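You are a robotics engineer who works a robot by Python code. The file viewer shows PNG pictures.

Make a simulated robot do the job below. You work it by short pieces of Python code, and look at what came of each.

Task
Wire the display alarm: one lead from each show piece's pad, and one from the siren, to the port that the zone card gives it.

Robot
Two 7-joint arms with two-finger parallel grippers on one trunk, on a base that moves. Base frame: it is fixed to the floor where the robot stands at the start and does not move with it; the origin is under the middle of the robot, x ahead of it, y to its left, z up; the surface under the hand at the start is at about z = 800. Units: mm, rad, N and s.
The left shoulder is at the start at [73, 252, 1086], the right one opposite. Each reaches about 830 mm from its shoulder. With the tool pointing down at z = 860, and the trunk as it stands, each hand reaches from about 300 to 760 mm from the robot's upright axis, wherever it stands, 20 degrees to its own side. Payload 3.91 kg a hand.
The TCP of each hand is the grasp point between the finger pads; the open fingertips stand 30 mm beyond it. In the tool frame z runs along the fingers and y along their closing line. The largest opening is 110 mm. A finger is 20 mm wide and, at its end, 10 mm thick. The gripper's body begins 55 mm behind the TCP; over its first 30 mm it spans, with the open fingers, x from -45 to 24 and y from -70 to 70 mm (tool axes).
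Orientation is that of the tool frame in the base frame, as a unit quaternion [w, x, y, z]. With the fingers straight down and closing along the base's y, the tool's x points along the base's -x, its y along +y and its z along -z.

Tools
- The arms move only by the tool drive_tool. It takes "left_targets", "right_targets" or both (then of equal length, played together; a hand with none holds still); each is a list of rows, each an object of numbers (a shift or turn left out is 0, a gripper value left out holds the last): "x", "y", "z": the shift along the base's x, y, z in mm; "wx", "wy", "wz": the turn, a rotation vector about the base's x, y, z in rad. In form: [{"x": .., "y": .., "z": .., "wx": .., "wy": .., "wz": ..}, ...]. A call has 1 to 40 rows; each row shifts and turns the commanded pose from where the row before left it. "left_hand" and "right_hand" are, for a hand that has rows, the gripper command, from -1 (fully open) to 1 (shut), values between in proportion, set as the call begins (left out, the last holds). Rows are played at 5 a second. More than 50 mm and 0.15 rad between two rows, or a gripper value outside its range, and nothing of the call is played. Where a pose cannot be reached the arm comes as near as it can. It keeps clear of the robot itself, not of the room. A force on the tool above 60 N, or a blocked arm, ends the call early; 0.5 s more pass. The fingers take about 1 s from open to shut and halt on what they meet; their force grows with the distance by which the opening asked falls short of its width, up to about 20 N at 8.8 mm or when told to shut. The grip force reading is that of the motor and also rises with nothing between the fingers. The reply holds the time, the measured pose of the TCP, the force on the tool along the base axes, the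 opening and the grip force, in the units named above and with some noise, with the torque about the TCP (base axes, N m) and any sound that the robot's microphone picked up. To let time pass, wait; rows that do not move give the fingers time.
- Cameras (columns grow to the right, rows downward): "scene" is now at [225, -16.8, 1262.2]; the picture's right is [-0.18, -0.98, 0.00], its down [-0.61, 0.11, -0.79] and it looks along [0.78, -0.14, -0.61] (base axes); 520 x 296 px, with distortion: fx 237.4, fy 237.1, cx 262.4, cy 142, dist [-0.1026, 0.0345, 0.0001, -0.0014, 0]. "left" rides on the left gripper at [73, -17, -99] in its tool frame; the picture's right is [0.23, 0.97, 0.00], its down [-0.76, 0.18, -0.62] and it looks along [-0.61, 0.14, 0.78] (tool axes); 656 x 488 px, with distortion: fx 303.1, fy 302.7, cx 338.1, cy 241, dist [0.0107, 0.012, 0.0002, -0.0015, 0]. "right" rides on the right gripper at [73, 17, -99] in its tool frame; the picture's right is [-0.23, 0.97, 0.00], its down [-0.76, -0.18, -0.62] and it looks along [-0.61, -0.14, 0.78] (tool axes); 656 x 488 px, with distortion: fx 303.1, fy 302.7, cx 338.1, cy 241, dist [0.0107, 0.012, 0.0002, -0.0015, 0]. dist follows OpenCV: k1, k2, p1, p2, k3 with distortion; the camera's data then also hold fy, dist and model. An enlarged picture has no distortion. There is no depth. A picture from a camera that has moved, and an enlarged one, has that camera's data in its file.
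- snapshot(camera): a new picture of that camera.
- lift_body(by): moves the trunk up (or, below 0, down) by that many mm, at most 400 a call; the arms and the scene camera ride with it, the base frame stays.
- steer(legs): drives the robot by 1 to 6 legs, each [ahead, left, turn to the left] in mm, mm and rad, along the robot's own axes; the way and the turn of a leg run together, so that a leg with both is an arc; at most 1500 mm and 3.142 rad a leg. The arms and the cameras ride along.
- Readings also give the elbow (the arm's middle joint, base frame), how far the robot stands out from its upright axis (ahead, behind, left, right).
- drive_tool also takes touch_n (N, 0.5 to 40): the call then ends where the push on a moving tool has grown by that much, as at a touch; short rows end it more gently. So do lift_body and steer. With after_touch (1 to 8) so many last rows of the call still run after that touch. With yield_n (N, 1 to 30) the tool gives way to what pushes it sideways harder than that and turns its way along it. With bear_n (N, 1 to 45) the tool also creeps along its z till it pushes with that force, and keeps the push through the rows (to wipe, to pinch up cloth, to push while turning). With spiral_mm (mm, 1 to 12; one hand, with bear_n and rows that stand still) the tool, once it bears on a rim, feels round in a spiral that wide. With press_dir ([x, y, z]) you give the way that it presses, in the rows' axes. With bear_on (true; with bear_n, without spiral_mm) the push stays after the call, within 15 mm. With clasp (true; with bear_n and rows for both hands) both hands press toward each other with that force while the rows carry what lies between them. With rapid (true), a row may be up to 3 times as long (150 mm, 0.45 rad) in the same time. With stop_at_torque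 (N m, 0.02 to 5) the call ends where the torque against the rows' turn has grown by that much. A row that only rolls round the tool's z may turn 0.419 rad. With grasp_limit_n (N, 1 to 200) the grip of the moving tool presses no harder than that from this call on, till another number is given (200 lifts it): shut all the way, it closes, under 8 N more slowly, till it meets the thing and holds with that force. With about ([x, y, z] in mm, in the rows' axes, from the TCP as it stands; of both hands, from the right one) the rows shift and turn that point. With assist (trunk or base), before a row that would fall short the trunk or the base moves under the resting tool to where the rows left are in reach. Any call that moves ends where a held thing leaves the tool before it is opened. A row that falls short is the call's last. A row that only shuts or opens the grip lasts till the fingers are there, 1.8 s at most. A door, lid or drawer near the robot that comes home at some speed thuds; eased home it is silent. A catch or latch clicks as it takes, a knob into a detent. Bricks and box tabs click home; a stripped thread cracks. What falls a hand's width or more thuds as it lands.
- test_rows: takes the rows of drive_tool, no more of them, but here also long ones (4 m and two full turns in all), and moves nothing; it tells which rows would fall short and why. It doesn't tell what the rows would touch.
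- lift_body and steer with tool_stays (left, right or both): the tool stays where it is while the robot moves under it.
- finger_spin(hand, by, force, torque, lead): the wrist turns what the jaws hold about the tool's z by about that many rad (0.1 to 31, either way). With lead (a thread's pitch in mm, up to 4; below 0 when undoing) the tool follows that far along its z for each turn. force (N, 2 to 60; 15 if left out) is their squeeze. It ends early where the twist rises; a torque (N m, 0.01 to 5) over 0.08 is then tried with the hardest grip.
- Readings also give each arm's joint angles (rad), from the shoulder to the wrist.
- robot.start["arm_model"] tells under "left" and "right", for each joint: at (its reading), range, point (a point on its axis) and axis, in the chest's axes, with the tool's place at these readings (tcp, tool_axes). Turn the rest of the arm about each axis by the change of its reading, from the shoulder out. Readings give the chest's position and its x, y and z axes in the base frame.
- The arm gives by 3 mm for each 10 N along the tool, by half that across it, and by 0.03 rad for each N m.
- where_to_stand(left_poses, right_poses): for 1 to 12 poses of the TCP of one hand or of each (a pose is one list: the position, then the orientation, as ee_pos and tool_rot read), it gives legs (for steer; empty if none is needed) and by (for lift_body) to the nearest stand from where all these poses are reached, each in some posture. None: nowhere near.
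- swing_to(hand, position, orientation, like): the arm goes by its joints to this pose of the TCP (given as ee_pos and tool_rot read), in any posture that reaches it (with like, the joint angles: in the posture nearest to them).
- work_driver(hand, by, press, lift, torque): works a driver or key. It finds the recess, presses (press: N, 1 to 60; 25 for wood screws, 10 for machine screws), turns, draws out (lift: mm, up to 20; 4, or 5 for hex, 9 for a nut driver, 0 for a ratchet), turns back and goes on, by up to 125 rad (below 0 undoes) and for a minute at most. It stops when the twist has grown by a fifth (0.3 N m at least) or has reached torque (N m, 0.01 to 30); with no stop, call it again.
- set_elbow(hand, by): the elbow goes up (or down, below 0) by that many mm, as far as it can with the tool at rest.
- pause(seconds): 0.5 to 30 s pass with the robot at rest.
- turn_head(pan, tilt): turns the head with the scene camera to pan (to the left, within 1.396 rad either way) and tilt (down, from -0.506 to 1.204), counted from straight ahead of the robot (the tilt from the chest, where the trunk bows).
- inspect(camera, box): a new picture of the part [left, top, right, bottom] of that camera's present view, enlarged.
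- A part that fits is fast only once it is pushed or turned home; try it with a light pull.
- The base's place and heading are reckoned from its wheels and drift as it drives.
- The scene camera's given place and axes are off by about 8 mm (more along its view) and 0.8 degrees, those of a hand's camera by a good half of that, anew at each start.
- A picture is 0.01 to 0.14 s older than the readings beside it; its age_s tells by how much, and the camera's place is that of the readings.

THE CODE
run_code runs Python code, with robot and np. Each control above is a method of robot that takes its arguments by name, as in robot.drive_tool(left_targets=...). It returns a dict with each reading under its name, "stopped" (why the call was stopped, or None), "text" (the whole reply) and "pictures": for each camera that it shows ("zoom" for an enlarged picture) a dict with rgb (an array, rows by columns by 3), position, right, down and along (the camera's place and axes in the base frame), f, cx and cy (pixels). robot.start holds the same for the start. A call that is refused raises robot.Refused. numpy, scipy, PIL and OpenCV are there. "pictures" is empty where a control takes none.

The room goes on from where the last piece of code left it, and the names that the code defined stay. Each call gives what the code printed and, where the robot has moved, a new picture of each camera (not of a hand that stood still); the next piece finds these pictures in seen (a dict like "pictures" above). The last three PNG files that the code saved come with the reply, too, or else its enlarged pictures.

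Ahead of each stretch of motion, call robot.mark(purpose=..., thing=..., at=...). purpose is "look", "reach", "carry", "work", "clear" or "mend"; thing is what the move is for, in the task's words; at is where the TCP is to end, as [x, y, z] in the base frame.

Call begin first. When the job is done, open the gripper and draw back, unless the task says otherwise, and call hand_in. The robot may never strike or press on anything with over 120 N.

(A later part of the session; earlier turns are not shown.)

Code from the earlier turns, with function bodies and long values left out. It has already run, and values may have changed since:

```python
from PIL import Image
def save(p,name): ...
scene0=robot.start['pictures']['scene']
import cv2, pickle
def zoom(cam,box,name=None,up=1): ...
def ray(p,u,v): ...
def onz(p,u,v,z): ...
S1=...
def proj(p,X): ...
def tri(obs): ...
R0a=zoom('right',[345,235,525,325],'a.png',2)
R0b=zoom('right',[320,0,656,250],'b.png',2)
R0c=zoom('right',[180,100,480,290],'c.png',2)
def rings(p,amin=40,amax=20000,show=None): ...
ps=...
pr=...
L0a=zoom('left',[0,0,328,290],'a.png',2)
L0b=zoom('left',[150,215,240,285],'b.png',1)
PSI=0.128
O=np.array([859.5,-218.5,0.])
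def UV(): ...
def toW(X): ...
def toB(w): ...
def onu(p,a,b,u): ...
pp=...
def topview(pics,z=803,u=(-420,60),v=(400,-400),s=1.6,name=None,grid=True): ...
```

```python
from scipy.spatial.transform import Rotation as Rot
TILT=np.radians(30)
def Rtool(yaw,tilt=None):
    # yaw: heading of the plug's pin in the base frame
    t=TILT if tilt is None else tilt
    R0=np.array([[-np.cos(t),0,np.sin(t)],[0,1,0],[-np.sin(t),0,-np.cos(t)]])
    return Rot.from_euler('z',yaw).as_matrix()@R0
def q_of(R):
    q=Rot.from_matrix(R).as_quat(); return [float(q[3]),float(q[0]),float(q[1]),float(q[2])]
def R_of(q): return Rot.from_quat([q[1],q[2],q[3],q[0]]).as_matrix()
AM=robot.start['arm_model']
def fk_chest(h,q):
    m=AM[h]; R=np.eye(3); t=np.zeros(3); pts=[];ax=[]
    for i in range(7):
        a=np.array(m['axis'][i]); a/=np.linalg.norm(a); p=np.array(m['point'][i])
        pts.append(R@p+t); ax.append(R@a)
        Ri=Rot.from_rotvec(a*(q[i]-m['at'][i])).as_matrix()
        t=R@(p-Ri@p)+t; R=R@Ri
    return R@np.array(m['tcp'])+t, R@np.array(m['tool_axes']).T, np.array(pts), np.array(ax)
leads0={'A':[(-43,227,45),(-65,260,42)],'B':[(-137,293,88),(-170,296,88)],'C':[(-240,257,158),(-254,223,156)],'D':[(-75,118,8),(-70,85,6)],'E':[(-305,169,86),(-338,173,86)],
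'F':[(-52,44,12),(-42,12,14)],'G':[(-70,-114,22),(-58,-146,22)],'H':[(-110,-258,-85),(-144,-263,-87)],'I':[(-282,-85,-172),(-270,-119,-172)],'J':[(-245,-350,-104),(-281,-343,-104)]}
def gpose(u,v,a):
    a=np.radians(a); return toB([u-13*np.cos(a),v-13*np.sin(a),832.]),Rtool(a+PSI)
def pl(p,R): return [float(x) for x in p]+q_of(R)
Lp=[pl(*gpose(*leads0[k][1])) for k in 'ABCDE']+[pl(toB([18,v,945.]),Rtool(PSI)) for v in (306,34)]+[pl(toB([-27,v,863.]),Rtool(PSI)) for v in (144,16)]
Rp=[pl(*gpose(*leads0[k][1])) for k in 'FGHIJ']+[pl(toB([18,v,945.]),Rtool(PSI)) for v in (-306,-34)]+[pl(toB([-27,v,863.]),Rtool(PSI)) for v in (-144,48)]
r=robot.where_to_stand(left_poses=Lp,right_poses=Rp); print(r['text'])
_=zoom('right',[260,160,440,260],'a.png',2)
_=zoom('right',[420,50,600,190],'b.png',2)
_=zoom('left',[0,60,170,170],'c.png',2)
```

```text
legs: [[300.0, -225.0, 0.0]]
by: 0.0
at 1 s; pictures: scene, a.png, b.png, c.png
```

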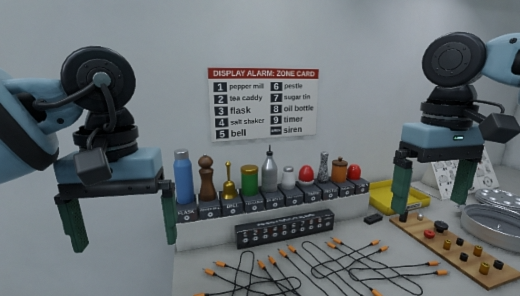

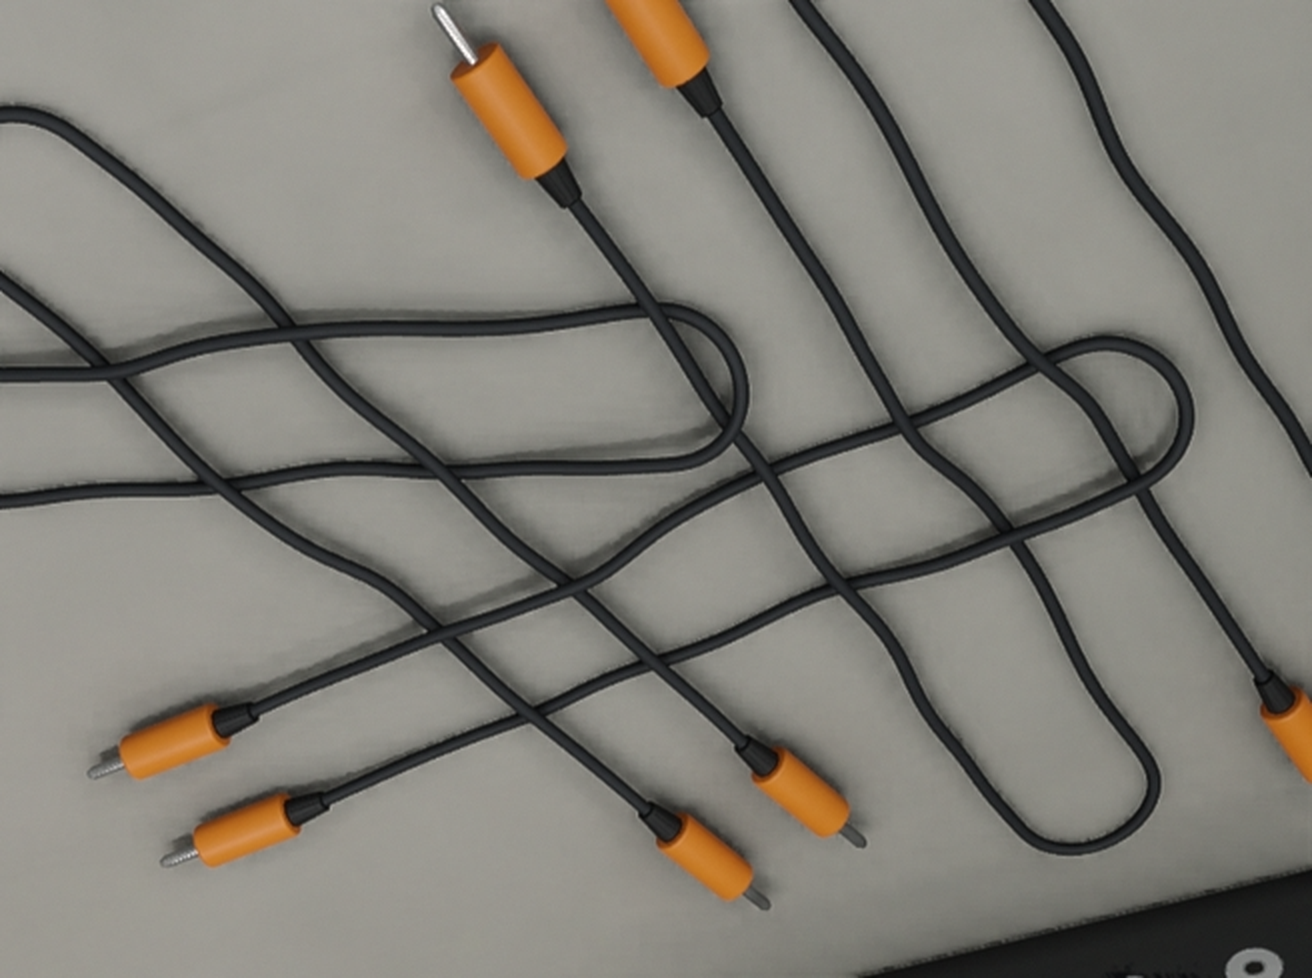

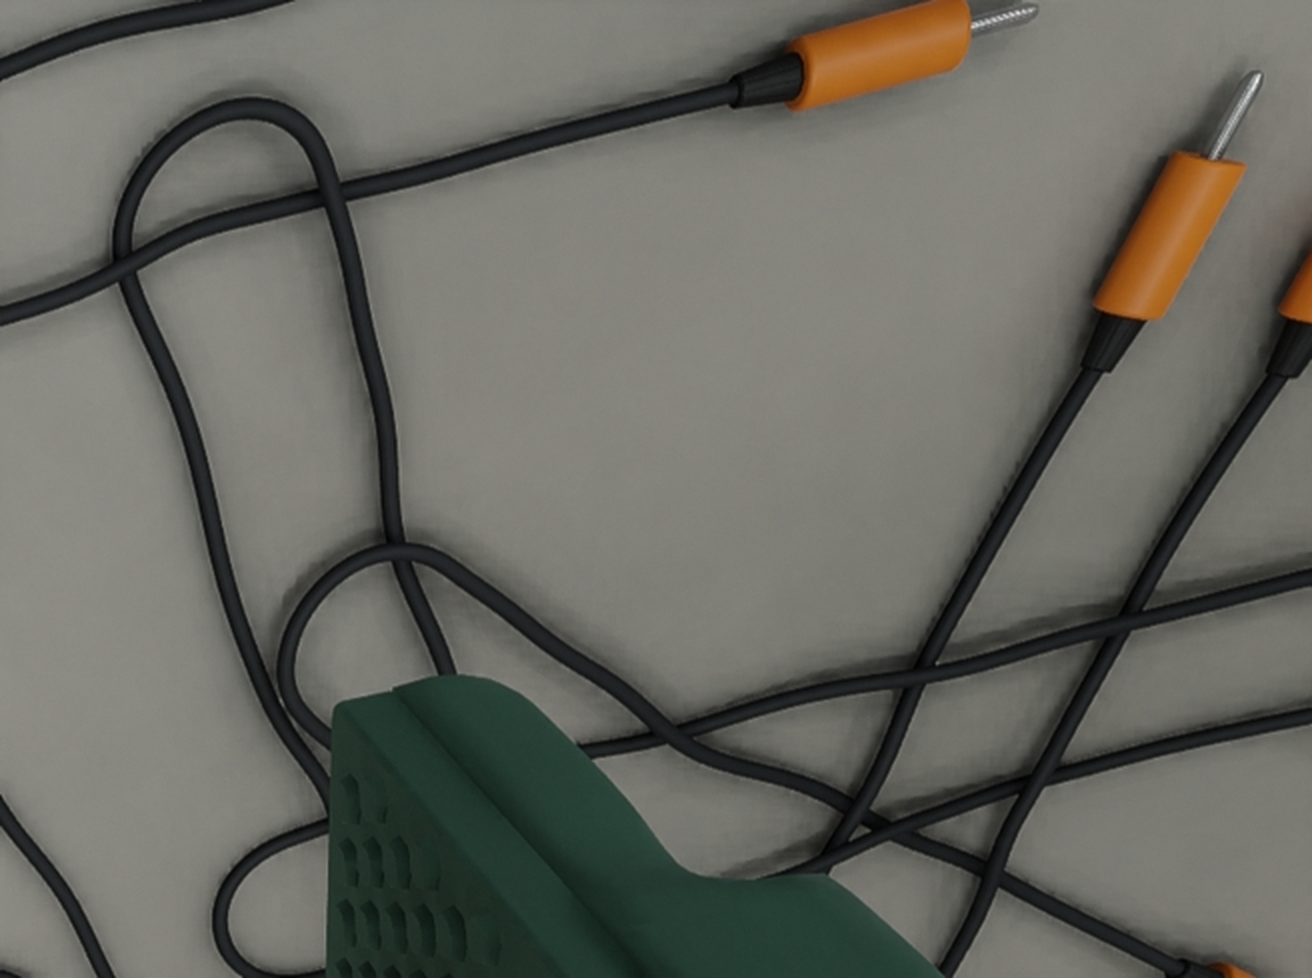

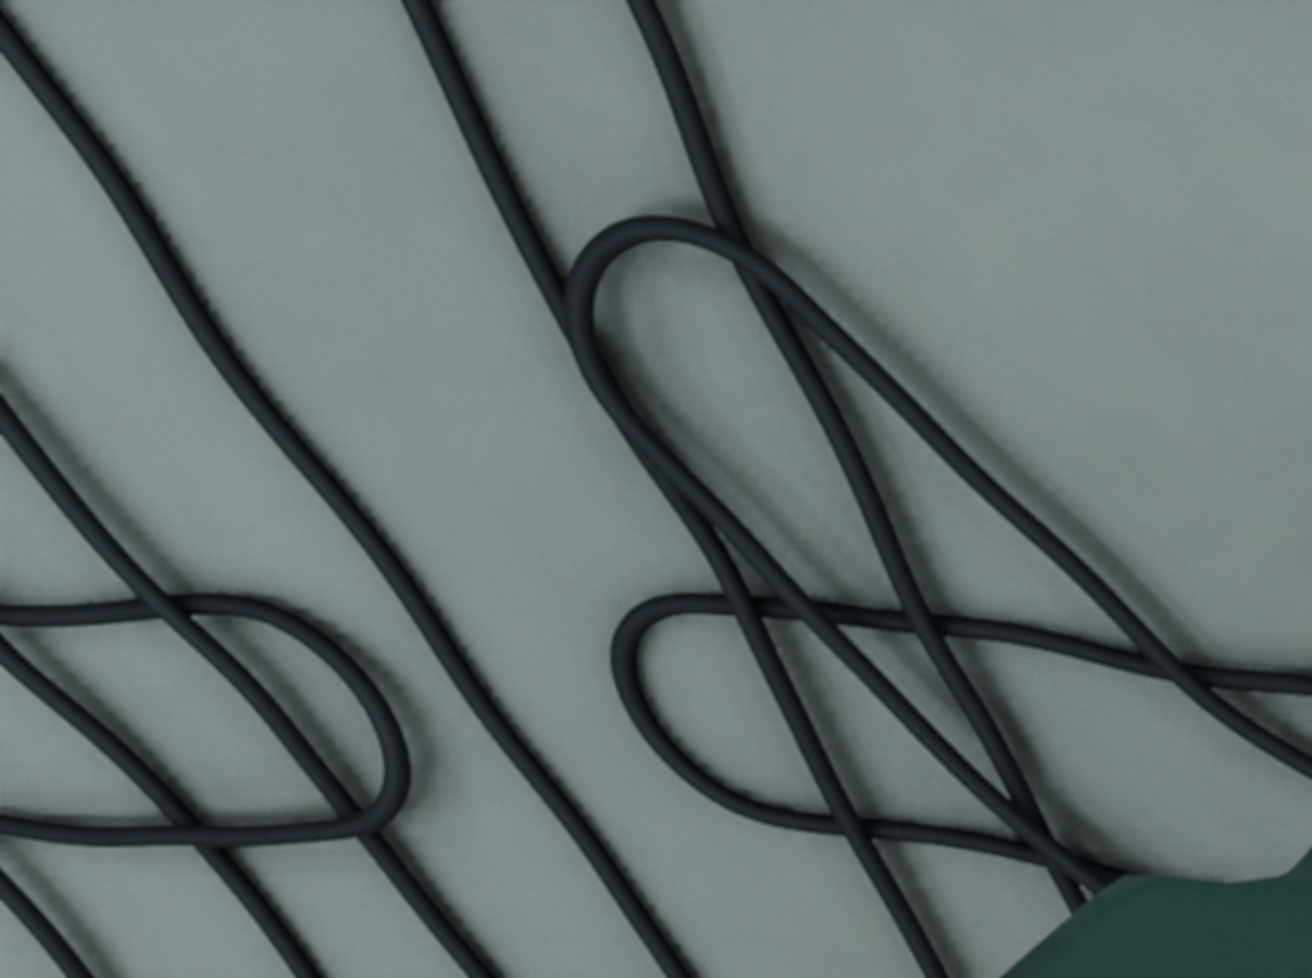

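```python
robot.mark(purpose='look',thing='room in front of the table',at=[526.7,119.7,1117.8])
r=robot.turn_head(pan=0.0,tilt=1.2)
sc1=r['pictures']['scene'] if 'scene' in r['pictures'] else robot.snapshot(camera='scene')['pictures']['scene']
print({k:(v if k!='rgb' else v.shape) for k,v in sc1.items()})
_=zoom('scene',[100,60,520,296],'a.png',2)
```

```text
{'position': array([ 191.6,   -0.1, 1219.7]), 'right': array([-0., -1.,  0.]), 'down': array([-0.9,  0. , -0.4]), 'along': array([ 0.4, -0. , -0.9]), 'f': 237.4, 'cx': 262.4, 'cy': 142.0, 'fy': 237.1, 'dist': array([-0.1,  0. ,  0. , -0. ,  0. ]), 'model': 'radial', 'age_s': 0.036, 'rgb': (296, 520, 3)}
at 3 s; pictures: scene, a.png
```

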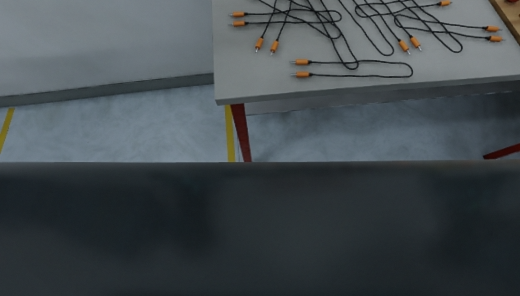

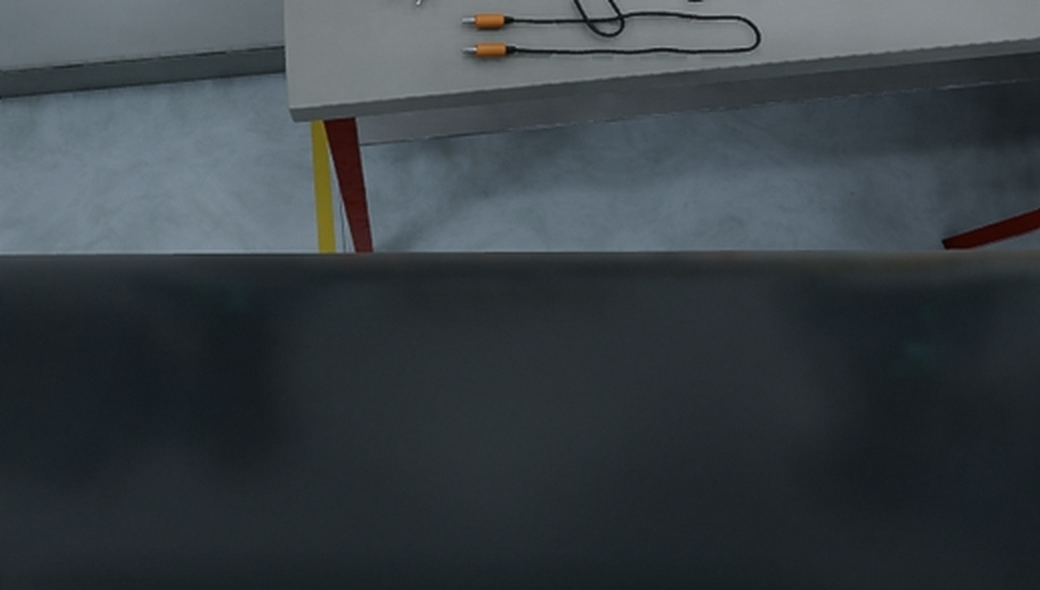

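```python
np.set_printoptions(suppress=True,precision=2,linewidth=170)
def rod(a,t):
    K=np.array([[0,-a[2],a[1]],[a[2],0,-a[0]],[-a[1],a[0],0]]); return np.eye(3)+np.sin(t)*K+(1-np.cos(t))*K@K
_M={h:dict(a=[np.array(a)/np.linalg.norm(a) for a in AM[h]['axis']],p=np.array(AM[h]['point']),at=np.array(AM[h]['at']),tcp=np.array(AM[h]['tcp']),R=Rot.from_matrix(np.array(AM[h]['tool_axes']).T).as_matrix(),rg=np.array(AM[h]['range'])) for h in AM}
def fk_chest(h,q):
    m=_M[h]; R=np.eye(3); t=np.zeros(3); pts=[];ax=[]
    for i in range(7):
        a=m['a'][i]; p=m['p'][i]
        pts.append(R@p+t); ax.append(R@a)
        Ri=rod(a,q[i]-m['at'][i]); t=R@(p-Ri@p)+t; R=R@Ri
    return R@m['tcp']+t, R@m['R'], np.array(pts), np.array(ax)
def ik(h,p,R,q0,it=60,center=0.15):
    q=np.array(q0,float); rg=_M[h]['rg']; mid=rg.mean(1); hw=(rg[:,1]-rg[:,0])/2
    for k in range(it):
        t,Rc,pts,ax=fk_chest(h,q)
        e=np.r_[(p-t)/300,Rot.from_matrix(R@Rc.T).as_rotvec()]
        J=np.r_[np.cross(ax,t-pts).T/300,ax.T]
        Ji=J.T@np.linalg.inv(J@J.T+1e-4*np.eye(6))
        g=-((q-mid)/hw)**5*center*(k<it-8)
        dq=Ji@e+(np.eye(7)-Ji@J)@g
        n=np.abs(dq).max(); 
        if n>0.3: dq*=0.3/n
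        q=np.clip(q+dq,rg[:,0],rg[:,1])
    return q,np.linalg.norm(e[:3])*300,np.linalg.norm(e[3:])
cp0=np.array([56.8,0.,1096.]); cR0=np.array(robot.start['chest axes']).T
def inchest(pw,yaw,ustand,vstand=0,tilt=None):
    p=np.array(pw)-np.array([ustand,vstand,0])
    return cR0.T@(p-cp0), cR0.T@Rtool(yaw,tilt)
def gw(u,v,a):
    a=np.radians(a); return np.array([u-13*np.cos(a),v-13*np.sin(a),832.]),a
for us in (-700,-640):
  print('stand',us)
  for h,ks,pads,ports in (('left','ABCDE',(306,102,-34),(144,16)),('right','FGHIJ',(-306,-102,34),(-144,48))):
    q0=robot.start[h+'_joint angles']
    L=[(k,*gw(*leads0[k][1])) for k in ks]+[('pad%d'%v,np.array([18,v,945.]),0) for v in pads]+[('port%d'%v,np.array([-27,v,863.]),0) for v in ports]
    for n,p,a in L:
        q=np.array(q0)
        for f in (0,0.5,1): q,e,er=ik(h,*inchest(p,a*f,us),q,it=35)
        el=cR0@fk_chest(h,q)[2][3]+cp0
        print(h,n,q,round(e,1),round(er,3),el.round())
```

```text
stand -700
left A [ 2.07  0.61 -1.78  1.58 -2.13  1.44 -1.33] 0.0 0.0 [ 363.  419. 1068.]
left B [ 2.16  0.64 -1.92  1.71 -1.83  1.71 -0.52] 0.0 0.0 [ 358.  428. 1092.]
left C [ 2.14  0.59 -1.89  1.62 -1.27  1.71  0.58] 0.0 0.0 [ 366.  414. 1087.]
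left D [ 2.07  0.37 -1.79  1.59 -2.15  1.26 -1.66] 0.0 0.0 [ 394.  345. 1067.]
left E [ 2.27  0.36 -2.04  2.19 -1.59  1.67  0.16] 0.0 0.0 [ 393.  343. 1125.]
left pad306 [ 2.16  0.7  -1.6   1.26 -1.83  1.16 -2.52] 0.0 0.0 [ 347.  444. 1101.]
left pad102 [ 2.2   0.28 -1.67  1.15 -1.87  1.22 -2.2 ] 0.0 0.0 [ 401.  316. 1114.]
left pad-34 [ 2.19 -0.13 -1.67  0.73 -1.84  1.22 -2.21] 0.0 0.0 [ 399.  178. 1110.]
left port144 [ 2.09  0.48 -1.72  1.45 -2.04  1.15 -2.03] 0.0 0.0 [ 383.  378. 1075.]
left port16 [ 2.1   0.14 -1.76  1.22 -2.01  1.18 -1.92] 0.0 0.0 [ 408.  268. 1079.]
right F [-1.12  2.57  1.42  1.5   1.01 -1.16  1.18] 206.0 0.339 [ 368. -408. 1057.]
right G [-0.87  2.57  1.07  1.64  1.25 -0.76  0.89] 2.9 0.006 [ 366. -411. 1118.]
right H [-0.93  2.57  1.15  1.58  1.38 -1.65  2.6 ] 33.6 0.075 [ 368. -410. 1104.]
right I [-0.41  2.57  0.34  1.82  2.85 -0.8   3.  ] 117.0 0.596 [ 322. -425. 1228.]
right J [-0.64  2.39  0.77  2.06  1.53 -1.5   3.  ] 0.0 0.017 [ 320. -464. 1166.]
right pad-306 [-0.73  2.49  1.1   1.26  1.58 -0.95  0.65] 0.0 0.0 [ 346. -433. 1157.]
right pad-102 [-0.91  2.57  1.42  1.27  1.28 -1.21  1.02] 153.3 0.248 [ 367. -408. 1119.]
right pad34 [-0.93  2.57  1.47  1.28  1.2  -1.33  1.26] 304.4 0.495 [ 368. -408. 1113.]
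right port-144 [-0.96  2.57  1.28  1.47  1.17 -1.07  1.17] 64.3 0.11 [ 369. -409. 1098.]
right port48 [-1.07  2.57  1.45  1.42  1.03 -1.34  1.43] 293.8 0.484 [ 369. -408. 1072.]
stand -640
left A [ 2.07  0.71 -1.79  1.84 -2.16  1.52 -1.19] 0.0 0.0 [ 345.  447. 1069.]
left B [ 2.18  0.73 -1.94  1.96 -1.83  1.74 -0.36] 0.0 0.0 [ 341.  453. 1095.]
left C [ 2.13  0.69 -1.87  1.88 -1.28  1.68  0.74] 0.0 0.0 [ 349.  442. 1083.]
left D [ 2.08  0.43 -1.81  1.84 -2.2   1.35 -1.49] 0.0 0.0 [ 388.  364. 1070.]
left E [ 2.27  0.3  -2.05  2.35 -1.57  1.64  0.38] 0.0 0.0 [ 397.  326. 1126.]
left pad306 [ 2.15  0.87 -1.56  1.58 -1.9   1.22 -2.37] 0.0 0.0 [ 313.  486. 1096.]
left pad102 [ 2.22  0.41 -1.67  1.49 -1.94  1.29 -1.99] 0.0 0.0 [ 389.  357. 1119.]
left pad-34 [ 2.23  0.03 -1.7   1.17 -1.89  1.3  -1.93] 0.0 0.0 [ 405.  231. 1124.]
left port144 [ 2.08  0.58 -1.71  1.73 -2.12  1.24 -1.86] 0.0 0.0 [ 368.  410. 1074.]
left port16 [ 2.13  0.22 -1.77  1.52 -2.07  1.26 -1.72] 0.0 0.0 [ 405.  297. 1087.]
right F [-1.12  2.57  1.42  1.71  0.95 -1.24  1.32] 166.1 0.294 [ 368. -408. 1055.]
right G [-0.81  2.5   1.    1.9   1.09 -0.8   1.12] 0.0 0.0 [ 352. -431. 1134.]
right H [-0.84  2.57  1.04  1.84  1.43 -1.61  2.78] 7.6 0.021 [ 365. -411. 1128.]
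right I [-0.31  2.57  0.31  2.03  2.86 -0.62  3.  ] 94.1 0.664 [ 306. -426. 1252.]
right J [-0.66  2.28  0.81  2.28  1.46 -1.58  3.  ] 0.0 0.162 [ 298. -491. 1151.]
right pad-306 [-0.6   2.36  0.99  1.58  1.48 -0.93  0.85] 0.0 0.0 [ 310. -470. 1178.]
right pad-102 [-0.86  2.57  1.38  1.52  1.25 -1.24  1.19] 90.1 0.161 [ 366. -408. 1132.]
right pad34 [-0.92  2.57  1.47  1.47  1.18 -1.38  1.4 ] 253.8 0.44 [ 368. -408. 1117.]
right port-144 [-0.88  2.57  1.18  1.73  1.12 -1.09  1.37] 18.8 0.037 [ 366. -410. 1121.]
right port48 [-1.07  2.57  1.45  1.61  1.   -1.41  1.56] 252.9 0.447 [ 369. -408. 1071.]
at 3 s; pictures: none, as the robot has not moved
```

```python
rng=np.random.default_rng(0)
us=-670
for h,pw in (('right',[-27,-60,863.]),('left',[-27,60,863.])):
    sols=[]
    for i in range(40):
        rg=_M[h]['rg']; q,e,er=ik(h,*inchest(np.array(pw),0,us),rng.uniform(rg[:,0],rg[:,1]),it=90)
        if e<0.5 and er<0.01 and not any(np.abs(q-s).max()<0.4 for s in sols):
            sols.append(q); print(h,q,(cR0@fk_chest(h,q)[2][3]+cp0).round())
```

```text
right [ 2.11  0.31 -1.74  1.47 -2.07  1.22 -1.84] [ 400. -326. 1080.]
right [ 1.24 -0.33 -0.21  1.47  2.86  1.72 -2.91] [ 298. -139.  865.]
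right [ 1.6   0.21 -1.    1.47  0.55 -1.62  0.92] [ 371. -296.  938.]
right [ 1.96  0.32 -1.54  1.47  0.95 -1.34  1.22] [ 396. -328. 1040.]
left [ 2.11  0.31 -1.76  1.47 -2.06  1.21 -1.84] [ 400.  325. 1082.]
left [ 2.02  0.32 -1.62  1.47  1.   -1.3   1.25] [ 398.  328. 1055.]
left [ 1.49  0.13 -0.83  1.47  0.4  -1.68  0.8 ] [358. 273. 911.]
left [ 1.24 -0.33 -0.21  1.47  2.86  1.72 -2.91] [298. 139. 865.]
at 3 s; pictures: none, as the robot has not moved
```

```python
ph=np.array([440.,-185,1050]); Rh=Rtool(np.radians(12))
q,e,er=ik('right',cR0.T@(ph-cp0),cR0.T@Rh,[2.11,0.31,-1.74,1.47,-2.07,1.22,-1.84],it=80)
print(q,e,er,(cR0@fk_chest('right',q)[2][3]+cp0).round())
robot.mark(purpose='reach',thing='first lead',at=ph.tolist())
try:
    r=robot.swing_to(hand='right',position=ph.tolist(),orientation=q_of(Rh),like=q.tolist()); print(r['text'])
except robot.Refused as ex: print('refused',ex)
```

```text
[ 2.36  0.93 -1.36  2.34 -1.67  1.58 -1.93] 2.681298705072267e-13 5.051781736291605e-16 [ 289. -500. 1147.]
refused it found no way there; nothing moved
at 3 s; pictures: scene
```

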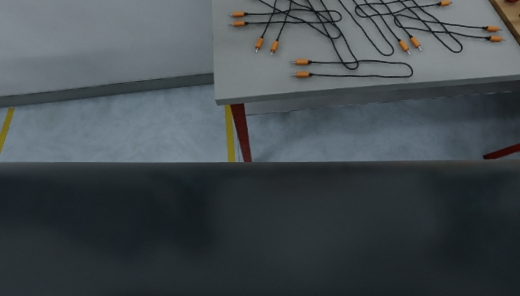

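```python
q0=np.array(robot.start['right_joint angles'])
def path_stats(h,qa,qb,n=25):
    P=[];W=[];E=[]
    for s in np.linspace(0,1,n):
        t,R,pts,ax=fk_chest(h,qa+(qb-qa)*s); P.append(cR0@t+cp0); W.append(cR0@pts[5]+cp0); E.append(cR0@pts[3]+cp0)
    P=np.array(P); a,b=P[0],P[-1]; d=b-a; s=np.clip((P-a)@d/(d@d),0,1)
    return np.linalg.norm(P-a-s[:,None]*d,axis=1).max(), min(a[2],b[2])-P[:,2].min(),P,np.array(W),np.array(E)
for name,seed in (('W1',[2.11,0.31,-1.74,1.47,-2.07,1.22,-1.84]),('W2',[1.96,0.32,-1.54,1.47,0.95,-1.34,1.22])):
  for p in ([440,-185,1050],[500,-185,950],[550,-150,900],[500,-400,1000],[550,-500,1050],[600,-300,1100]):
    q,e,er=ik('right',cR0.T@(np.array(p)-cp0),cR0.T@Rh,seed,it=60)
    dev,sink,P,W,E=path_stats('right',q0,q)
    print(name,p,q,round(dev),round(sink),P[12].round(),P.max(0).round(),P.min(0).round())
```

```text
W1 [440, -185, 1050] [ 2.36  0.93 -1.36  2.34 -1.67  1.58 -1.93] 258 6 [ 538. -443. 1272.] [ 555. -157. 1275.] [ 411. -558. 1044.]
W1 [500, -185, 950] [ 2.16  0.9  -1.54  2.23 -1.97  1.38 -1.99] 279 5 [ 575. -490. 1184.] [ 575. -168. 1209.] [ 476. -597.  945.]
W1 [550, -150, 900] [ 2.11  0.74 -1.64  2.02 -2.08  1.27 -1.99] 316 6 [ 600. -536. 1128.] [ 607. -140. 1179.] [ 496. -641.  894.]
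W1 [500, -400, 1000] [ 2.04  1.42 -1.25  2.06 -1.68  1.33 -2.7 ] 303 0 [ 539. -549. 1293.] [ 560. -333. 1304.] [ 496. -587. 1000.]
W1 [550, -500, 1050] [ 2.13  1.34 -1.2   1.62 -1.58  1.43 -3.  ] 336 0 [ 521. -640. 1341.] [ 559. -333. 1348.] [ 496. -654. 1050.]
W1 [600, -300, 1100] [ 2.35  0.93 -1.36  1.67 -1.65  1.51 -2.6 ] 364 7 [ 554. -614. 1288.] [ 600. -285. 1296.] [ 496. -662. 1093.]
W2 [440, -185, 1050] [ 2.33  0.92 -1.33  2.34  1.47 -1.6   1.21] 207 39 [ 407. -471. 1033.] [ 496. -185. 1151.] [ 398. -501. 1011.]
W2 [500, -185, 950] [ 2.06  0.9  -1.42  2.23  1.15 -1.45  1.12] 255 29 [ 423. -509.  973.] [ 502. -185. 1145.] [ 412. -534.  921.]
W2 [550, -150, 900] [ 1.96  0.74 -1.46  2.02  1.02 -1.38  1.09] 291 35 [ 440. -529.  931.] [ 550. -150. 1144.] [ 423. -558.  865.]
W2 [500, -400, 1000] [ 1.95  1.42 -1.15  2.06  1.46 -1.34  0.44] 193 4 [ 409. -550. 1075.] [ 500. -333. 1154.] [ 409. -550.  996.]
W2 [550, -500, 1050] [ 2.05  1.34 -1.11  1.62  1.54 -1.45  0.07] 182 16 [ 411. -601. 1107.] [ 550. -333. 1172.] [ 411. -607. 1034.]
W2 [600, -300, 1100] [ 2.28  0.92 -1.26  1.67  1.45 -1.55  0.54] 260 82 [ 435. -567. 1053.] [ 600. -300. 1164.] [ 418. -573. 1018.]
at 3 s; pictures: none, as the robot has not moved
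```

```python
res=[]
rng=np.random.default_rng(1)
for i in range(6000):
    q=np.array([rng.uniform(1.6,2.9),rng.uniform(0.4,1.45),rng.uniform(-1.9,-0.6),rng.uniform(1.5,2.4),rng.uniform(-2.3,-0.6),rng.uniform(0.9,1.8),-1.9])
    t,R,pts,ax=fk_chest('right',q); p=cR0@t+cp0; R=cR0@R
    if not(380<p[0]<560 and -450<p[1]<-130 and 980<p[2]<1150): continue
    zt=R[:,2]; dz=np.degrees(np.arccos(zt@Rh[:,2]))
    if dz>35: continue
    dev,sink,P,W,E=path_stats('right',q0,q,13)
    res.append((dev,sink,dz,p,q))
res.sort(key=lambda a:a[0])
print(len(res))
for a in res[:15]: print(round(a[0]),round(a[1]),round(a[2]),a[3].round(),a[4])
```

```text
433
218 0 32 [ 395. -190. 1004.] [ 1.63  1.19 -0.77  2.4  -1.41  1.25 -1.9 ]
222 0 23 [ 392. -173. 1030.] [ 1.68  0.83 -0.61  2.36 -1.5   1.78 -1.9 ]
225 0 14 [ 429. -214.  988.] [ 1.61  0.93 -0.69  2.33 -1.7   1.77 -1.9 ]
229 0 23 [ 406. -283. 1018.] [ 1.63  1.36 -0.69  2.29 -1.31  1.43 -1.9 ]
235 0 7 [ 394. -357. 1046.] [ 1.79  1.45 -0.7   2.36 -1.5   1.69 -1.9 ]
237 0 12 [ 463. -266. 1024.] [ 1.78  1.24 -0.89  2.4  -1.86  1.39 -1.9 ]
242 0 11 [ 414. -180.  996.] [ 2.24  0.86 -1.38  2.37 -1.65  1.67 -1.9 ]
242 0 18 [ 432. -179. 1019.] [ 1.88  0.98 -0.94  2.31 -1.58  1.52 -1.9 ]
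242 12 17 [ 470. -330. 1072.] [ 1.77  1.23 -0.71  2.37 -1.97  1.67 -1.9 ]
242 0 29 [ 382. -213. 1092.] [ 2.06  1.3  -0.91  2.38 -1.21  1.26 -1.9 ]
244 0 34 [ 405. -222. 1084.] [ 1.94  1.36 -0.9   2.35 -1.22  1.11 -1.9 ]
245 0 12 [ 457. -234. 1026.] [ 1.73  1.02 -0.74  2.26 -1.66  1.64 -1.9 ]
245 0 27 [ 444. -143. 1001.] [ 1.61  0.74 -0.69  2.21 -1.64  1.67 -1.9 ]
246 0 20 [ 434. -233. 1022.] [ 1.86  1.17 -0.92  2.27 -1.46  1.45 -1.9 ]
246 0 31 [ 416. -201. 1020.] [ 1.82  1.06 -0.88  2.22 -1.31  1.52 -1.9 ]
at 3 s; pictures: none, as the robot has not moved
```

```python
cands=[]
for p,tilt,seed,c in (([420,-200,990],25,[1.61,0.93,-0.69,2.33,-1.7,1.77,-1.9],0.0),([400,-190,1000],5,[1.63,1.19,-0.77,2.4,-1.41,1.25,-1.9],0.0),([410,-200,990],15,[1.63,1.19,-0.77,2.4,-1.41,1.25,-1.9],0.0),([420,-200,990],20,[2.2,0.9,-1.38,2.37,-1.65,1.6,-1.9],0.1)):
    R=Rtool(np.radians(12),np.radians(tilt))
    q,e,er=ik('right',cR0.T@(np.array(p)-cp0),cR0.T@R,seed,it=60,center=c)
    dev,sink,P,W,E=path_stats('right',q0,q); print(p,tilt,q,round(e,1),round(dev),E[-1].round())
    cands.append((p,R,q))
for p,R,q in cands:
    robot.mark(purpose='reach',thing='first lead',at=list(map(float,p)))
    try:
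        r=robot.swing_to(hand='right',position=list(map(float,p)),orientation=q_of(R),like=q.tolist()); print(r['text']); break
    except robot.Refused as ex: print('refused',ex)
```

```text
[420, -200, 990] 25 [ 1.72  0.84 -0.82  2.43 -1.85  1.91 -2.  ] 0.0 218 [ 303. -484. 1014.]
[400, -190, 1000] 5 [ 1.96  0.79 -1.03  2.25 -1.46  1.94 -1.91] 0.0 240 [ 327. -470. 1064.]
[410, -200, 990] 15 [ 1.91  0.87 -1.01  2.35 -1.63  1.86 -1.96] 0.0 231 [ 307. -490. 1055.]
[420, -200, 990] 20 [ 2.27  0.97 -1.43  2.37 -1.64  1.57 -1.95] 0.0 247 [ 283. -510. 1124.]
t: 10.3
left_ee_pos: [526.8, 119.7, 1117.6]
left_tool_rot: [0.001, -0.001, 1.0, 0.0]
left_ft_force: [-0.2, -0.6, 0.1]
left_moment: [0.04, -0.04, 0.0]
left_opening: 110.3
left_grip_force: 0.0
left_joint angles: [2.416, 0.412, -1.34, 1.431, -1.325, 1.95, -2.042]
left_elbow: [374.8, 360.5, 1187.3]
right_ee_pos: [420.4, -198.1, 988.9]
right_tool_rot: [0.216, -0.101, 0.971, 0.023]
right_ft_force: [0.5, 0.2, 0.2]
right_moment: [-0.01, 0.0, 0.01]
right_opening: 110.2
right_grip_force: 0.0
right_joint angles: [1.758, 0.859, -0.869, 2.426, -1.834, 1.874, -1.986]
right_elbow: [302.3, -489.6, 1023.9]
trunk travel left (down, up): [-350.0, 164.0]
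robot x, y, heading: [-0.5, 0.1, 0.006]
stands out: [577.0, 306.0, 433.0, 565.0]
chest position: [56.3, -0.6, 1095.6]
chest axes: [[0.8591, 0.0, -0.5118], [0.0, 1.0, -0.0001], [0.5118, 0.0001, 0.8591]]
head pan, tilt: [0.0, 1.199]
at 10 s; pictures: scene, right
```

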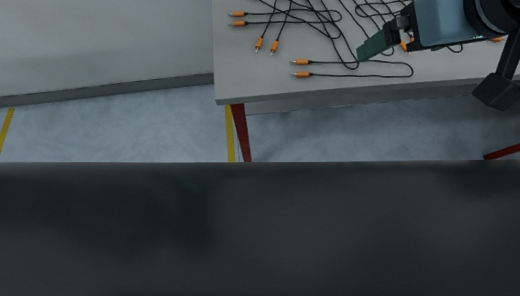

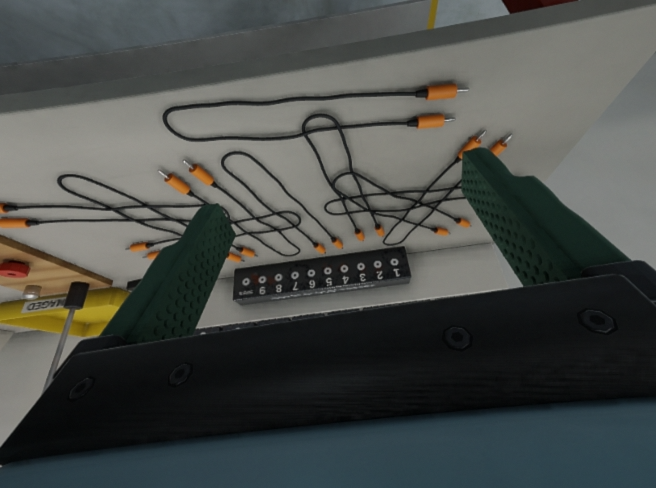

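```python
tgt=toB([-670,-15,0.])[:2]-np.array([-0.5,0.1]); h0=0.006; th=PSI-h0
tgt=np.array([[np.cos(h0),np.sin(h0)],[-np.sin(h0),np.cos(h0)]])@tgt
Vm=np.array([[np.sin(th)/th,-(1-np.cos(th))/th],[(1-np.cos(th))/th,np.sin(th)/th]])
leg=np.linalg.solve(Vm,tgt); print(leg,th)
robot.mark(purpose='reach',thing='first lead',at=toB([-250,-215,990.]).tolist())
r=robot.turn_head(pan=0.0,tilt=0.85)
r=robot.steer(legs=[[float(leg[0]),float(leg[1]),float(th)]]); print(r['text'])
last=r
```

```text
[ 175.7  -331.71] 0.122
t: 15.1
left_ee_pos: [703.4, -124.2, 1119.1]
left_tool_rot: [0.002, -0.065, 0.998, 0.0]
left_ft_force: [0.0, -0.4, -0.7]
left_moment: [-0.01, 0.02, -0.02]
left_opening: 110.3
left_grip_force: 0.0
left_joint angles: [2.416, 0.412, -1.34, 1.431, -1.325, 1.951, -2.042]
left_elbow: [519.5, 89.7, 1188.5]
right_ee_pos: [636.4, -454.2, 989.5]
right_tool_rot: [0.214, -0.161, 0.963, 0.038]
right_ft_force: [-0.4, -0.6, 0.0]
right_moment: [-0.01, 0.04, -0.01]
right_opening: 110.2
right_grip_force: 0.1
right_joint angles: [1.758, 0.862, -0.867, 2.428, -1.833, 1.874, -1.986]
right_elbow: [554.3, -759.3, 1024.9]
trunk travel left (down, up): [-349.0, 165.0]
robot x, y, heading: [195.4, -309.6, 0.129]
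stands out: [577.0, 307.0, 433.0, 566.0]
chest position: [250.4, -303.7, 1095.3]
chest axes: [[0.8522, 0.1101, -0.5116], [-0.1283, 0.9917, -0.0003], [0.5073, 0.0659, 0.8592]]
head pan, tilt: [0.0, 0.852]
at 15 s; pictures: scene, right, left
```

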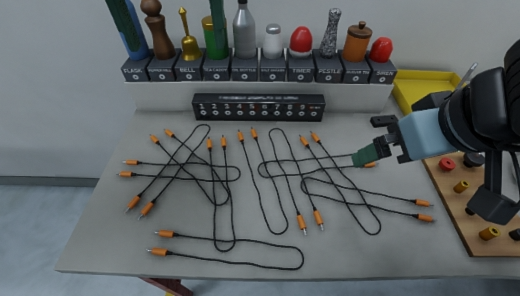

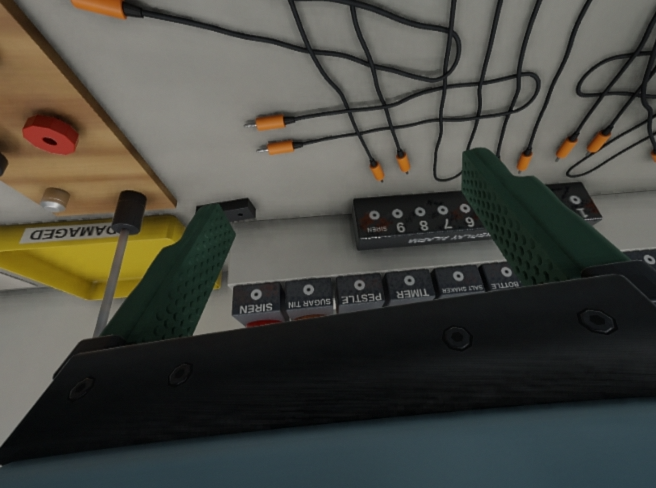

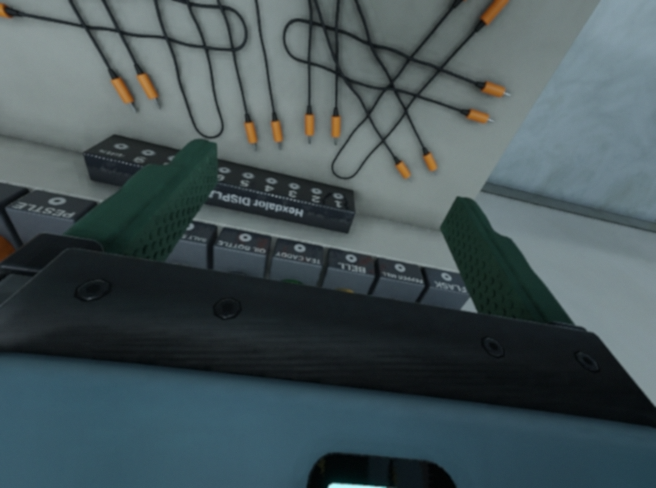

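```python
# model: x0,y0,psi,zport,pitch_port, upad, vpad, zpad, pitch_pad
G=np.array([859.5,-218.5,0.128,838.,32.,45.,0.,920.,68.5])
CAM={c:np.zeros(6) for c in ('scene','left','right')}
def sockets(G):
    U=np.array([np.cos(G[2]),np.sin(G[2]),0]);V=np.array([-np.sin(G[2]),np.cos(G[2]),0]);o=np.array([G[0],G[1],0])
    k=4.5-np.arange(10)
    a=o+np.outer(k*G[4],V)+[0,0,G[3]]; b=o+G[5]*U+np.outer(G[6]+k*G[8],V)+[0,0,G[7]]
    return np.r_[a,b]   # 0..9 ports, 10..19 pads
def fix(p,cam,extra=None):
    d=CAM[cam] if extra is None else CAM[cam]+extra
    R=np.array([p['right'],p['down'],p['along']]); q=dict(p)
    R2=Rot.from_rotvec(d[3:]).as_matrix()@R
    q['position']=np.array(p['position'])+R.T@d[:3]; q['right'],q['down'],q['along']=R2; return q
def rings(p,amin=40,amax=40000):
    im=np.asarray(p['rgb']).astype(np.float32); g=im.mean(2); out=[]
    for th in (90,75,110,60,130,150,48):
        m=(g>th).astype(np.uint8)
        cs,h=cv2.findContours(m,cv2.RETR_CCOMP,cv2.CHAIN_APPROX_NONE)
        if h is None: continue
        for i,c in enumerate(cs):
            if h[0][i][3]!=-1 or h[0][i][2]==-1 or len(c)<12: continue
            A=cv2.contourArea(c)
            if not amin<A<amax: continue
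            (x,y),(a,b),an=cv2.fitEllipse(c)
            if abs(np.pi*a*b/4/A-1)>0.04 or min(a,b)/max(a,b)<0.3: continue
            pts=c[:,0].astype(float)-[x,y]; ca,sa=np.cos(np.radians(an)),np.sin(np.radians(an))
            rr=np.hypot((pts@[ca,sa])/(a/2),(pts@[-sa,ca])/(b/2))
            if rr.std()*min(a,b)/2>0.42+0.008*min(a,b): continue
            ch=cs[h[0][i][2]]; cc=ch[:,0].mean(0)
            if np.hypot(cc[0]-x,cc[1]-y)>0.1*max(a,b) or cv2.contourArea(ch)>0.25*A: continue
            if any(np.hypot(o[0]-x,o[1]-y)<4 for o in out): continue
            if min(x,y,g.shape[1]-x,g.shape[0]-y)<min(a,b)/2+2: continue
            mk=np.zeros(g.shape,np.uint8); cv2.ellipse(mk,((x,y),(a+5,b+5),an),1,-1)
            mi=np.zeros(g.shape,np.uint8); cv2.ellipse(mi,((x,y),(a*0.65,b*0.65),an),1,-1)
            mo=np.zeros(g.shape,np.uint8); cv2.ellipse(mo,((x,y),(a+9,b+9),an),1,-1)
            hi=np.percentile(g[mk>0],80); lo=np.median(g[(mo>0)&(mk==0)])
            if hi-lo<22: continue
            w=np.clip(((g-lo)/(hi-lo)-0.3)/0.4,0,1)*mk; w[mi>0]=1
            yy,xx=np.nonzero(w); ww=w[yy,xx]
            out.append(((ww*xx).sum()/ww.sum(),(ww*yy).sum()/ww.sum(),max(a,b),min(a,b)))
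    return out
VIEWS=[]
def look_sockets(cam,full=None,tol=12,ids=range(20),add=True,verbose=True):
    if full is None: full=robot.snapshot(camera=cam)['pictures'][cam]
    H,W=full['rgb'].shape[:2]; S=sockets(G); pf=fix(full,cam); px=proj(pf,S)
    dep=(S-pf['position'])@pf['along']
    todo=[i for i in ids if dep[i]>40 and 6<px[i,0]<W-6 and 6<px[i,1]<H-6 and (cam=='scene' or px[i,1]<345)]
    obs={}; 
    while todo:
        i=min(todo,key=lambda k:px[k,0]); mg=full['f']*14/dep[i]+3
        bw=max(W/5,mg*4.5); bh=bw*H/W
        l=np.clip(px[i,0]-mg*1.2,0,W-bw); t=np.clip(px[i,1]-bh/2,0,H-bh)
        z=zoom(cam,[l,t,l+bw,t+bh]); zf=fix(z,cam); zp=proj(zf,S); rs=rings(z)
        done=[i]+[k for k in todo if l+mg<px[k,0]<l+bw-mg and t+mg<px[k,1]<t+bh-mg]
        for k in set(done):
            sc=z['f']/dep[k]
            c=[(np.hypot(r_[0]-zp[k,0],r_[1]-zp[k,1])/sc,r_) for r_ in rs if 12<r_[2]/sc<26]
            if c and min(c)[0]<tol:
                r_=min(c)[1]; obs[k]=((r_[0]-z['cx'])/z['f'],(r_[1]-z['cy'])/z['f'],r_[2]/sc,min(c)[0])
        todo=[k for k in todo if k not in done]
    v=dict(cam=cam,pos=np.array(full['position']),R=np.array([full['right'],full['down'],full['along']]),ids=np.array(sorted(obs),int),xy=np.array([obs[k][:2] for k in sorted(obs)]),d=np.zeros(6))
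    if verbose: print(cam,'rings',{k:round(float(obs[k][3]),1) for k in sorted(obs)})
    if add and len(obs): VIEWS.append(v)
    return v
def rv2m(w):
    t=np.linalg.norm(w); return np.eye(3) if t<1e-12 else rod(w/t,t)
def view_res(v,G_,c,d,S=None):
    S=sockets(G_) if S is None else S; e=c+d
    X=(S[v['ids']]-(v['pos']+v['R'].T@e[:3]))@(rv2m(e[3:])@v['R']).T
    return (X[:,:2]/X[:,2:]-v['xy'])*X[:,2:],X[:,2:]
SIGV=np.array([.3,.3,.3,.0012,.0012,.0012]); EXTRA=[]
def bundle(verbose=True):
    global G,PSI,O
    cams=['scene','left','right']; n=len(VIEWS)
    x0=np.r_[G,np.concatenate([CAM[c] for c in cams]),np.concatenate([v['d'] for v in VIEWS])]
    sc={'scene':np.array([5,5,8,.009,.009,.009]),'left':np.array([3,3,4.5,.005,.005,.005])};sc['right']=sc['left']
    def f(x):
        S=sockets(x[:9]); r=[x[9+6*i:15+6*i]/sc[c] for i,c in enumerate(cams)]
        for j,v in enumerate(VIEWS):
            i=cams.index(v['cam']); d=x[27+6*j:33+6*j]
            e,z=view_res(v,None,x[9+6*i:15+6*i],d,S); r+= [(e/(0.08+z*0.0002)).ravel(),d/SIGV]
        for g_ in EXTRA: r.append(np.atleast_1d(g_(x)))
        return np.concatenate(r)
    m=len(f(x0)); sp=np.zeros((m,len(x0)),bool); sp[:,:27]=True; k=18
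    for j,v in enumerate(VIEWS):
        L=2*len(v['ids'])+6; sp[k:k+L,27+6*j:33+6*j]=True; k+=L
    xs=np.r_[[1,1,.003,1,.1,1,1,1,.1],np.tile([1,1,1,.003,.003,.003],3+n)]
    x=x0.copy()
    for it in range(5):
        r0=f(x); J=np.zeros((m,len(x)))
        for a in range(27):
            y=x.copy(); y[a]+=xs[a]*1e-3; J[:,a]=(f(y)-r0)/1e-3
        for a in range(6):
            y=x.copy(); y[27+a::6]+=xs[27+a]*1e-3; dd=(f(y)-r0)/1e-3
            for j in range(n): J[:,27+6*j+a]=dd*sp[:,27+6*j+a]
        w=1/np.sqrt(1+(r0/2.5)**2) if it>1 else np.ones(m)
        Hs=(J*w[:,None]).T@(J*w[:,None]); x=x-np.linalg.solve(Hs,(J*w[:,None]).T@(r0*w))*xs
    sd=np.sqrt(np.diag(np.linalg.inv(Hs)))*xs
    G=x[:9].copy(); PSI=G[2]; O=np.array([G[0],G[1],0.])
    for i,c in enumerate(cams): CAM[c]=x[9+6*i:15+6*i].copy()
    for j,v in enumerate(VIEWS): v['d']=x[27+6*j:33+6*j].copy()
    if verbose:
        print('G',np.round(G,3).tolist(),'\n sd',np.round(sd[:9],3).tolist())
        for i,c in enumerate(cams): print(c,CAM[c][:3],np.degrees(CAM[c][3:]),'sd',sd[9+6*i:12+6*i],np.degrees(sd[12+6*i:15+6*i]))
        print('rms/view',[round(float(np.sqrt((view_res(v,G,CAM[v['cam']],v['d'])[0]**2).mean())),2) for v in VIEWS[-12:]],'chi',round(float((f(x)**2).mean()),2))
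for c in ('scene','left','right'): look_sockets(c,tol=14)
bundle()
```

```text
scene rings {0: 2.9, 1: 3.1, 2: 3.4, 3: 3.8, 4: 4.2, 5: 4.6, 6: 5.2, 7: 5.6, 8: 6.2, 9: 6.6, 10: 2.3, 11: 2.7, 12: 3.1, 13: 3.5, 14: 4.0, 15: 4.3, 16: 4.7, 17: 5.0, 18: 5.3, 19: 5.6}
left rings {0: 5.0, 1: 5.5, 2: 6.1, 3: 6.7, 4: 7.3, 5: 7.9, 8: 9.7, 9: 10.1, 10: 6.0, 11: 6.5, 12: 7.1, 13: 7.7, 14: 8.4, 17: 11.5}
right rings {0: 3.5, 5: 5.6, 6: 5.9, 7: 6.1, 8: 6.4, 9: 6.6, 11: 6.0, 14: 6.4, 15: 5.9, 16: 5.3, 17: 5.0, 18: 5.4, 19: 7.0}
G [855.163, -216.8, 0.109, 836.264, 31.773, 39.578, 0.01, 919.757, 68.532] 
 sd [4.201, 2.497, 0.003, 4.262, 0.351, 0.538, 0.064, 3.632, 0.757]
scene [-1.74  3.46 -8.04] [ 0.24 -0.34 -0.2 ] sd [2.22 2.72 3.65] [0.26 0.15 0.16]
left [-1.93  0.75 -0.52] [-0.18  0.14  0.23] sd [2.49 2.57 2.94] [0.21 0.15 0.16]
right [ 1.01 -0.33  2.15] [ 0.13 -0.11 -0.03] sd [2.72 2.37 2.99] [0.22 0.18 0.11]
rms/view [0.02, 0.02, 0.02] chi 0.05
at 15 s; pictures: 055_zoom.png, 056_zoom.png, 057_zoom.png
```

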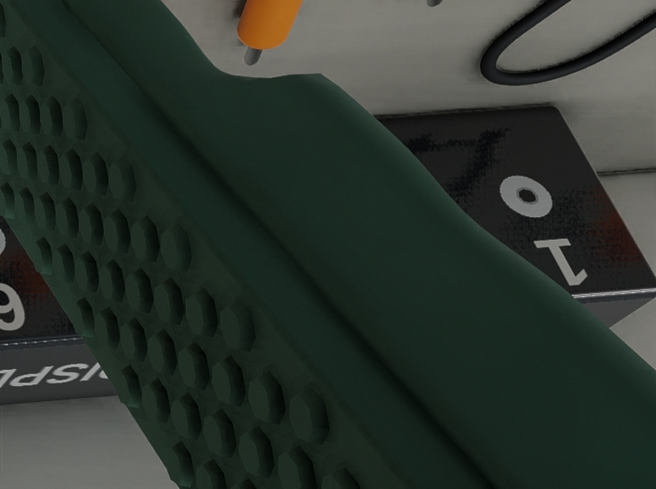

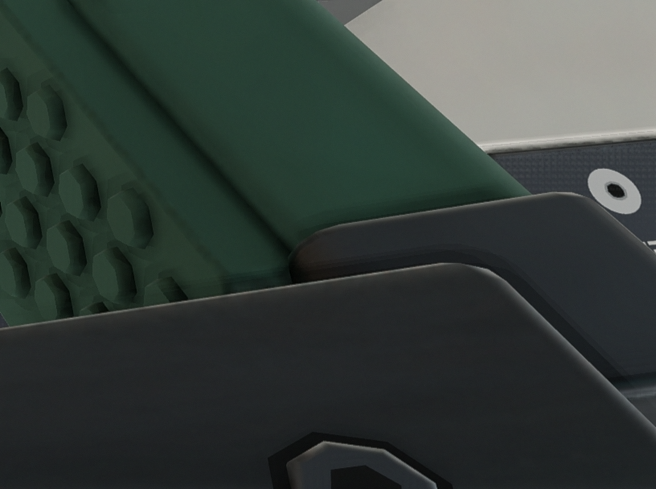

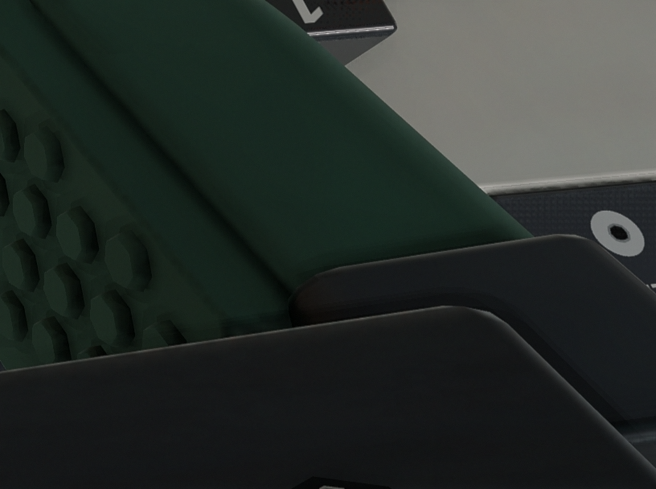

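```python
EXTRA[:]=[lambda x:(x[4]-32.0)/0.03]
bundle()
def pose(h,r=None):
    r=last if r is None else r
    return np.array(r[h+'_ee_pos'],float),R_of(r[h+'_tool_rot'])
def cam_tool(h,p):
    # tool pose from the camera's own data (finer digits than the readings)
    s=1 if h=='right' else -1
    return None
def mark_pts(z,pts,up=1,col=(255,0,0)):
    im=np.asarray(z['rgb']).astype(np.uint8).copy(); im=cv2.resize(im,None,fx=up,fy=up,interpolation=cv2.INTER_CUBIC)
    for x,y in pts:
        if abs(x)<1e4 and abs(y)<1e4: cv2.drawMarker(im,(int(round((x+.5)*up-.5)),int(round((y+.5)*up-.5))),col,cv2.MARKER_CROSS,9,1)
    return im
ims=[];FZ={}
for h,boxes in (('right',([160,185,270,267],[430,130,540,212])),('left',([140,120,250,202],[410,180,520,262]))):
    p,R=pose(h); row=[]
    for b,s in zip(boxes,(-1,1)):
        z=zoom(h,b); FZ[h,s]=z; zf=fix(z,h)
        pts=np.array([[10,55*s,30],[-10,55*s,30],[10,65*s,30],[10,55*s,0],[-10,55*s,0]])@R.T+p
        im=mark_pts(z,proj(zf,pts)); row.append(np.clip(im.astype(float)*1.6,0,255).astype(np.uint8))
    ims.append(np.hstack(row))
Image.fromarray(np.vstack(ims)).save('a.png')
```

```text
G [857.14, -216.127, 0.109, 834.173, 31.998, 39.86, 0.008, 918.258, 69.019] 
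 sd [2.83, 2.266, 0.003, 2.695, 0.03, 0.319, 0.064, 2.745, 0.074]
scene [-2.11  3.78 -9.46] [ 0.24 -0.34 -0.2 ] sd [2.14 2.69 2.99] [0.26 0.15 0.16]
left [-1.02  1.7  -0.53] [-0.17  0.14  0.23] sd [2.06 2.16 2.95] [0.21 0.15 0.16]
right [-0.13 -0.91  1.94] [ 0.13 -0.11 -0.04] sd [2.01 2.2  2.99] [0.22 0.18 0.11]
rms/view [0.02, 0.02, 0.03] chi 0.05
at 15 s; pictures: a.png
```

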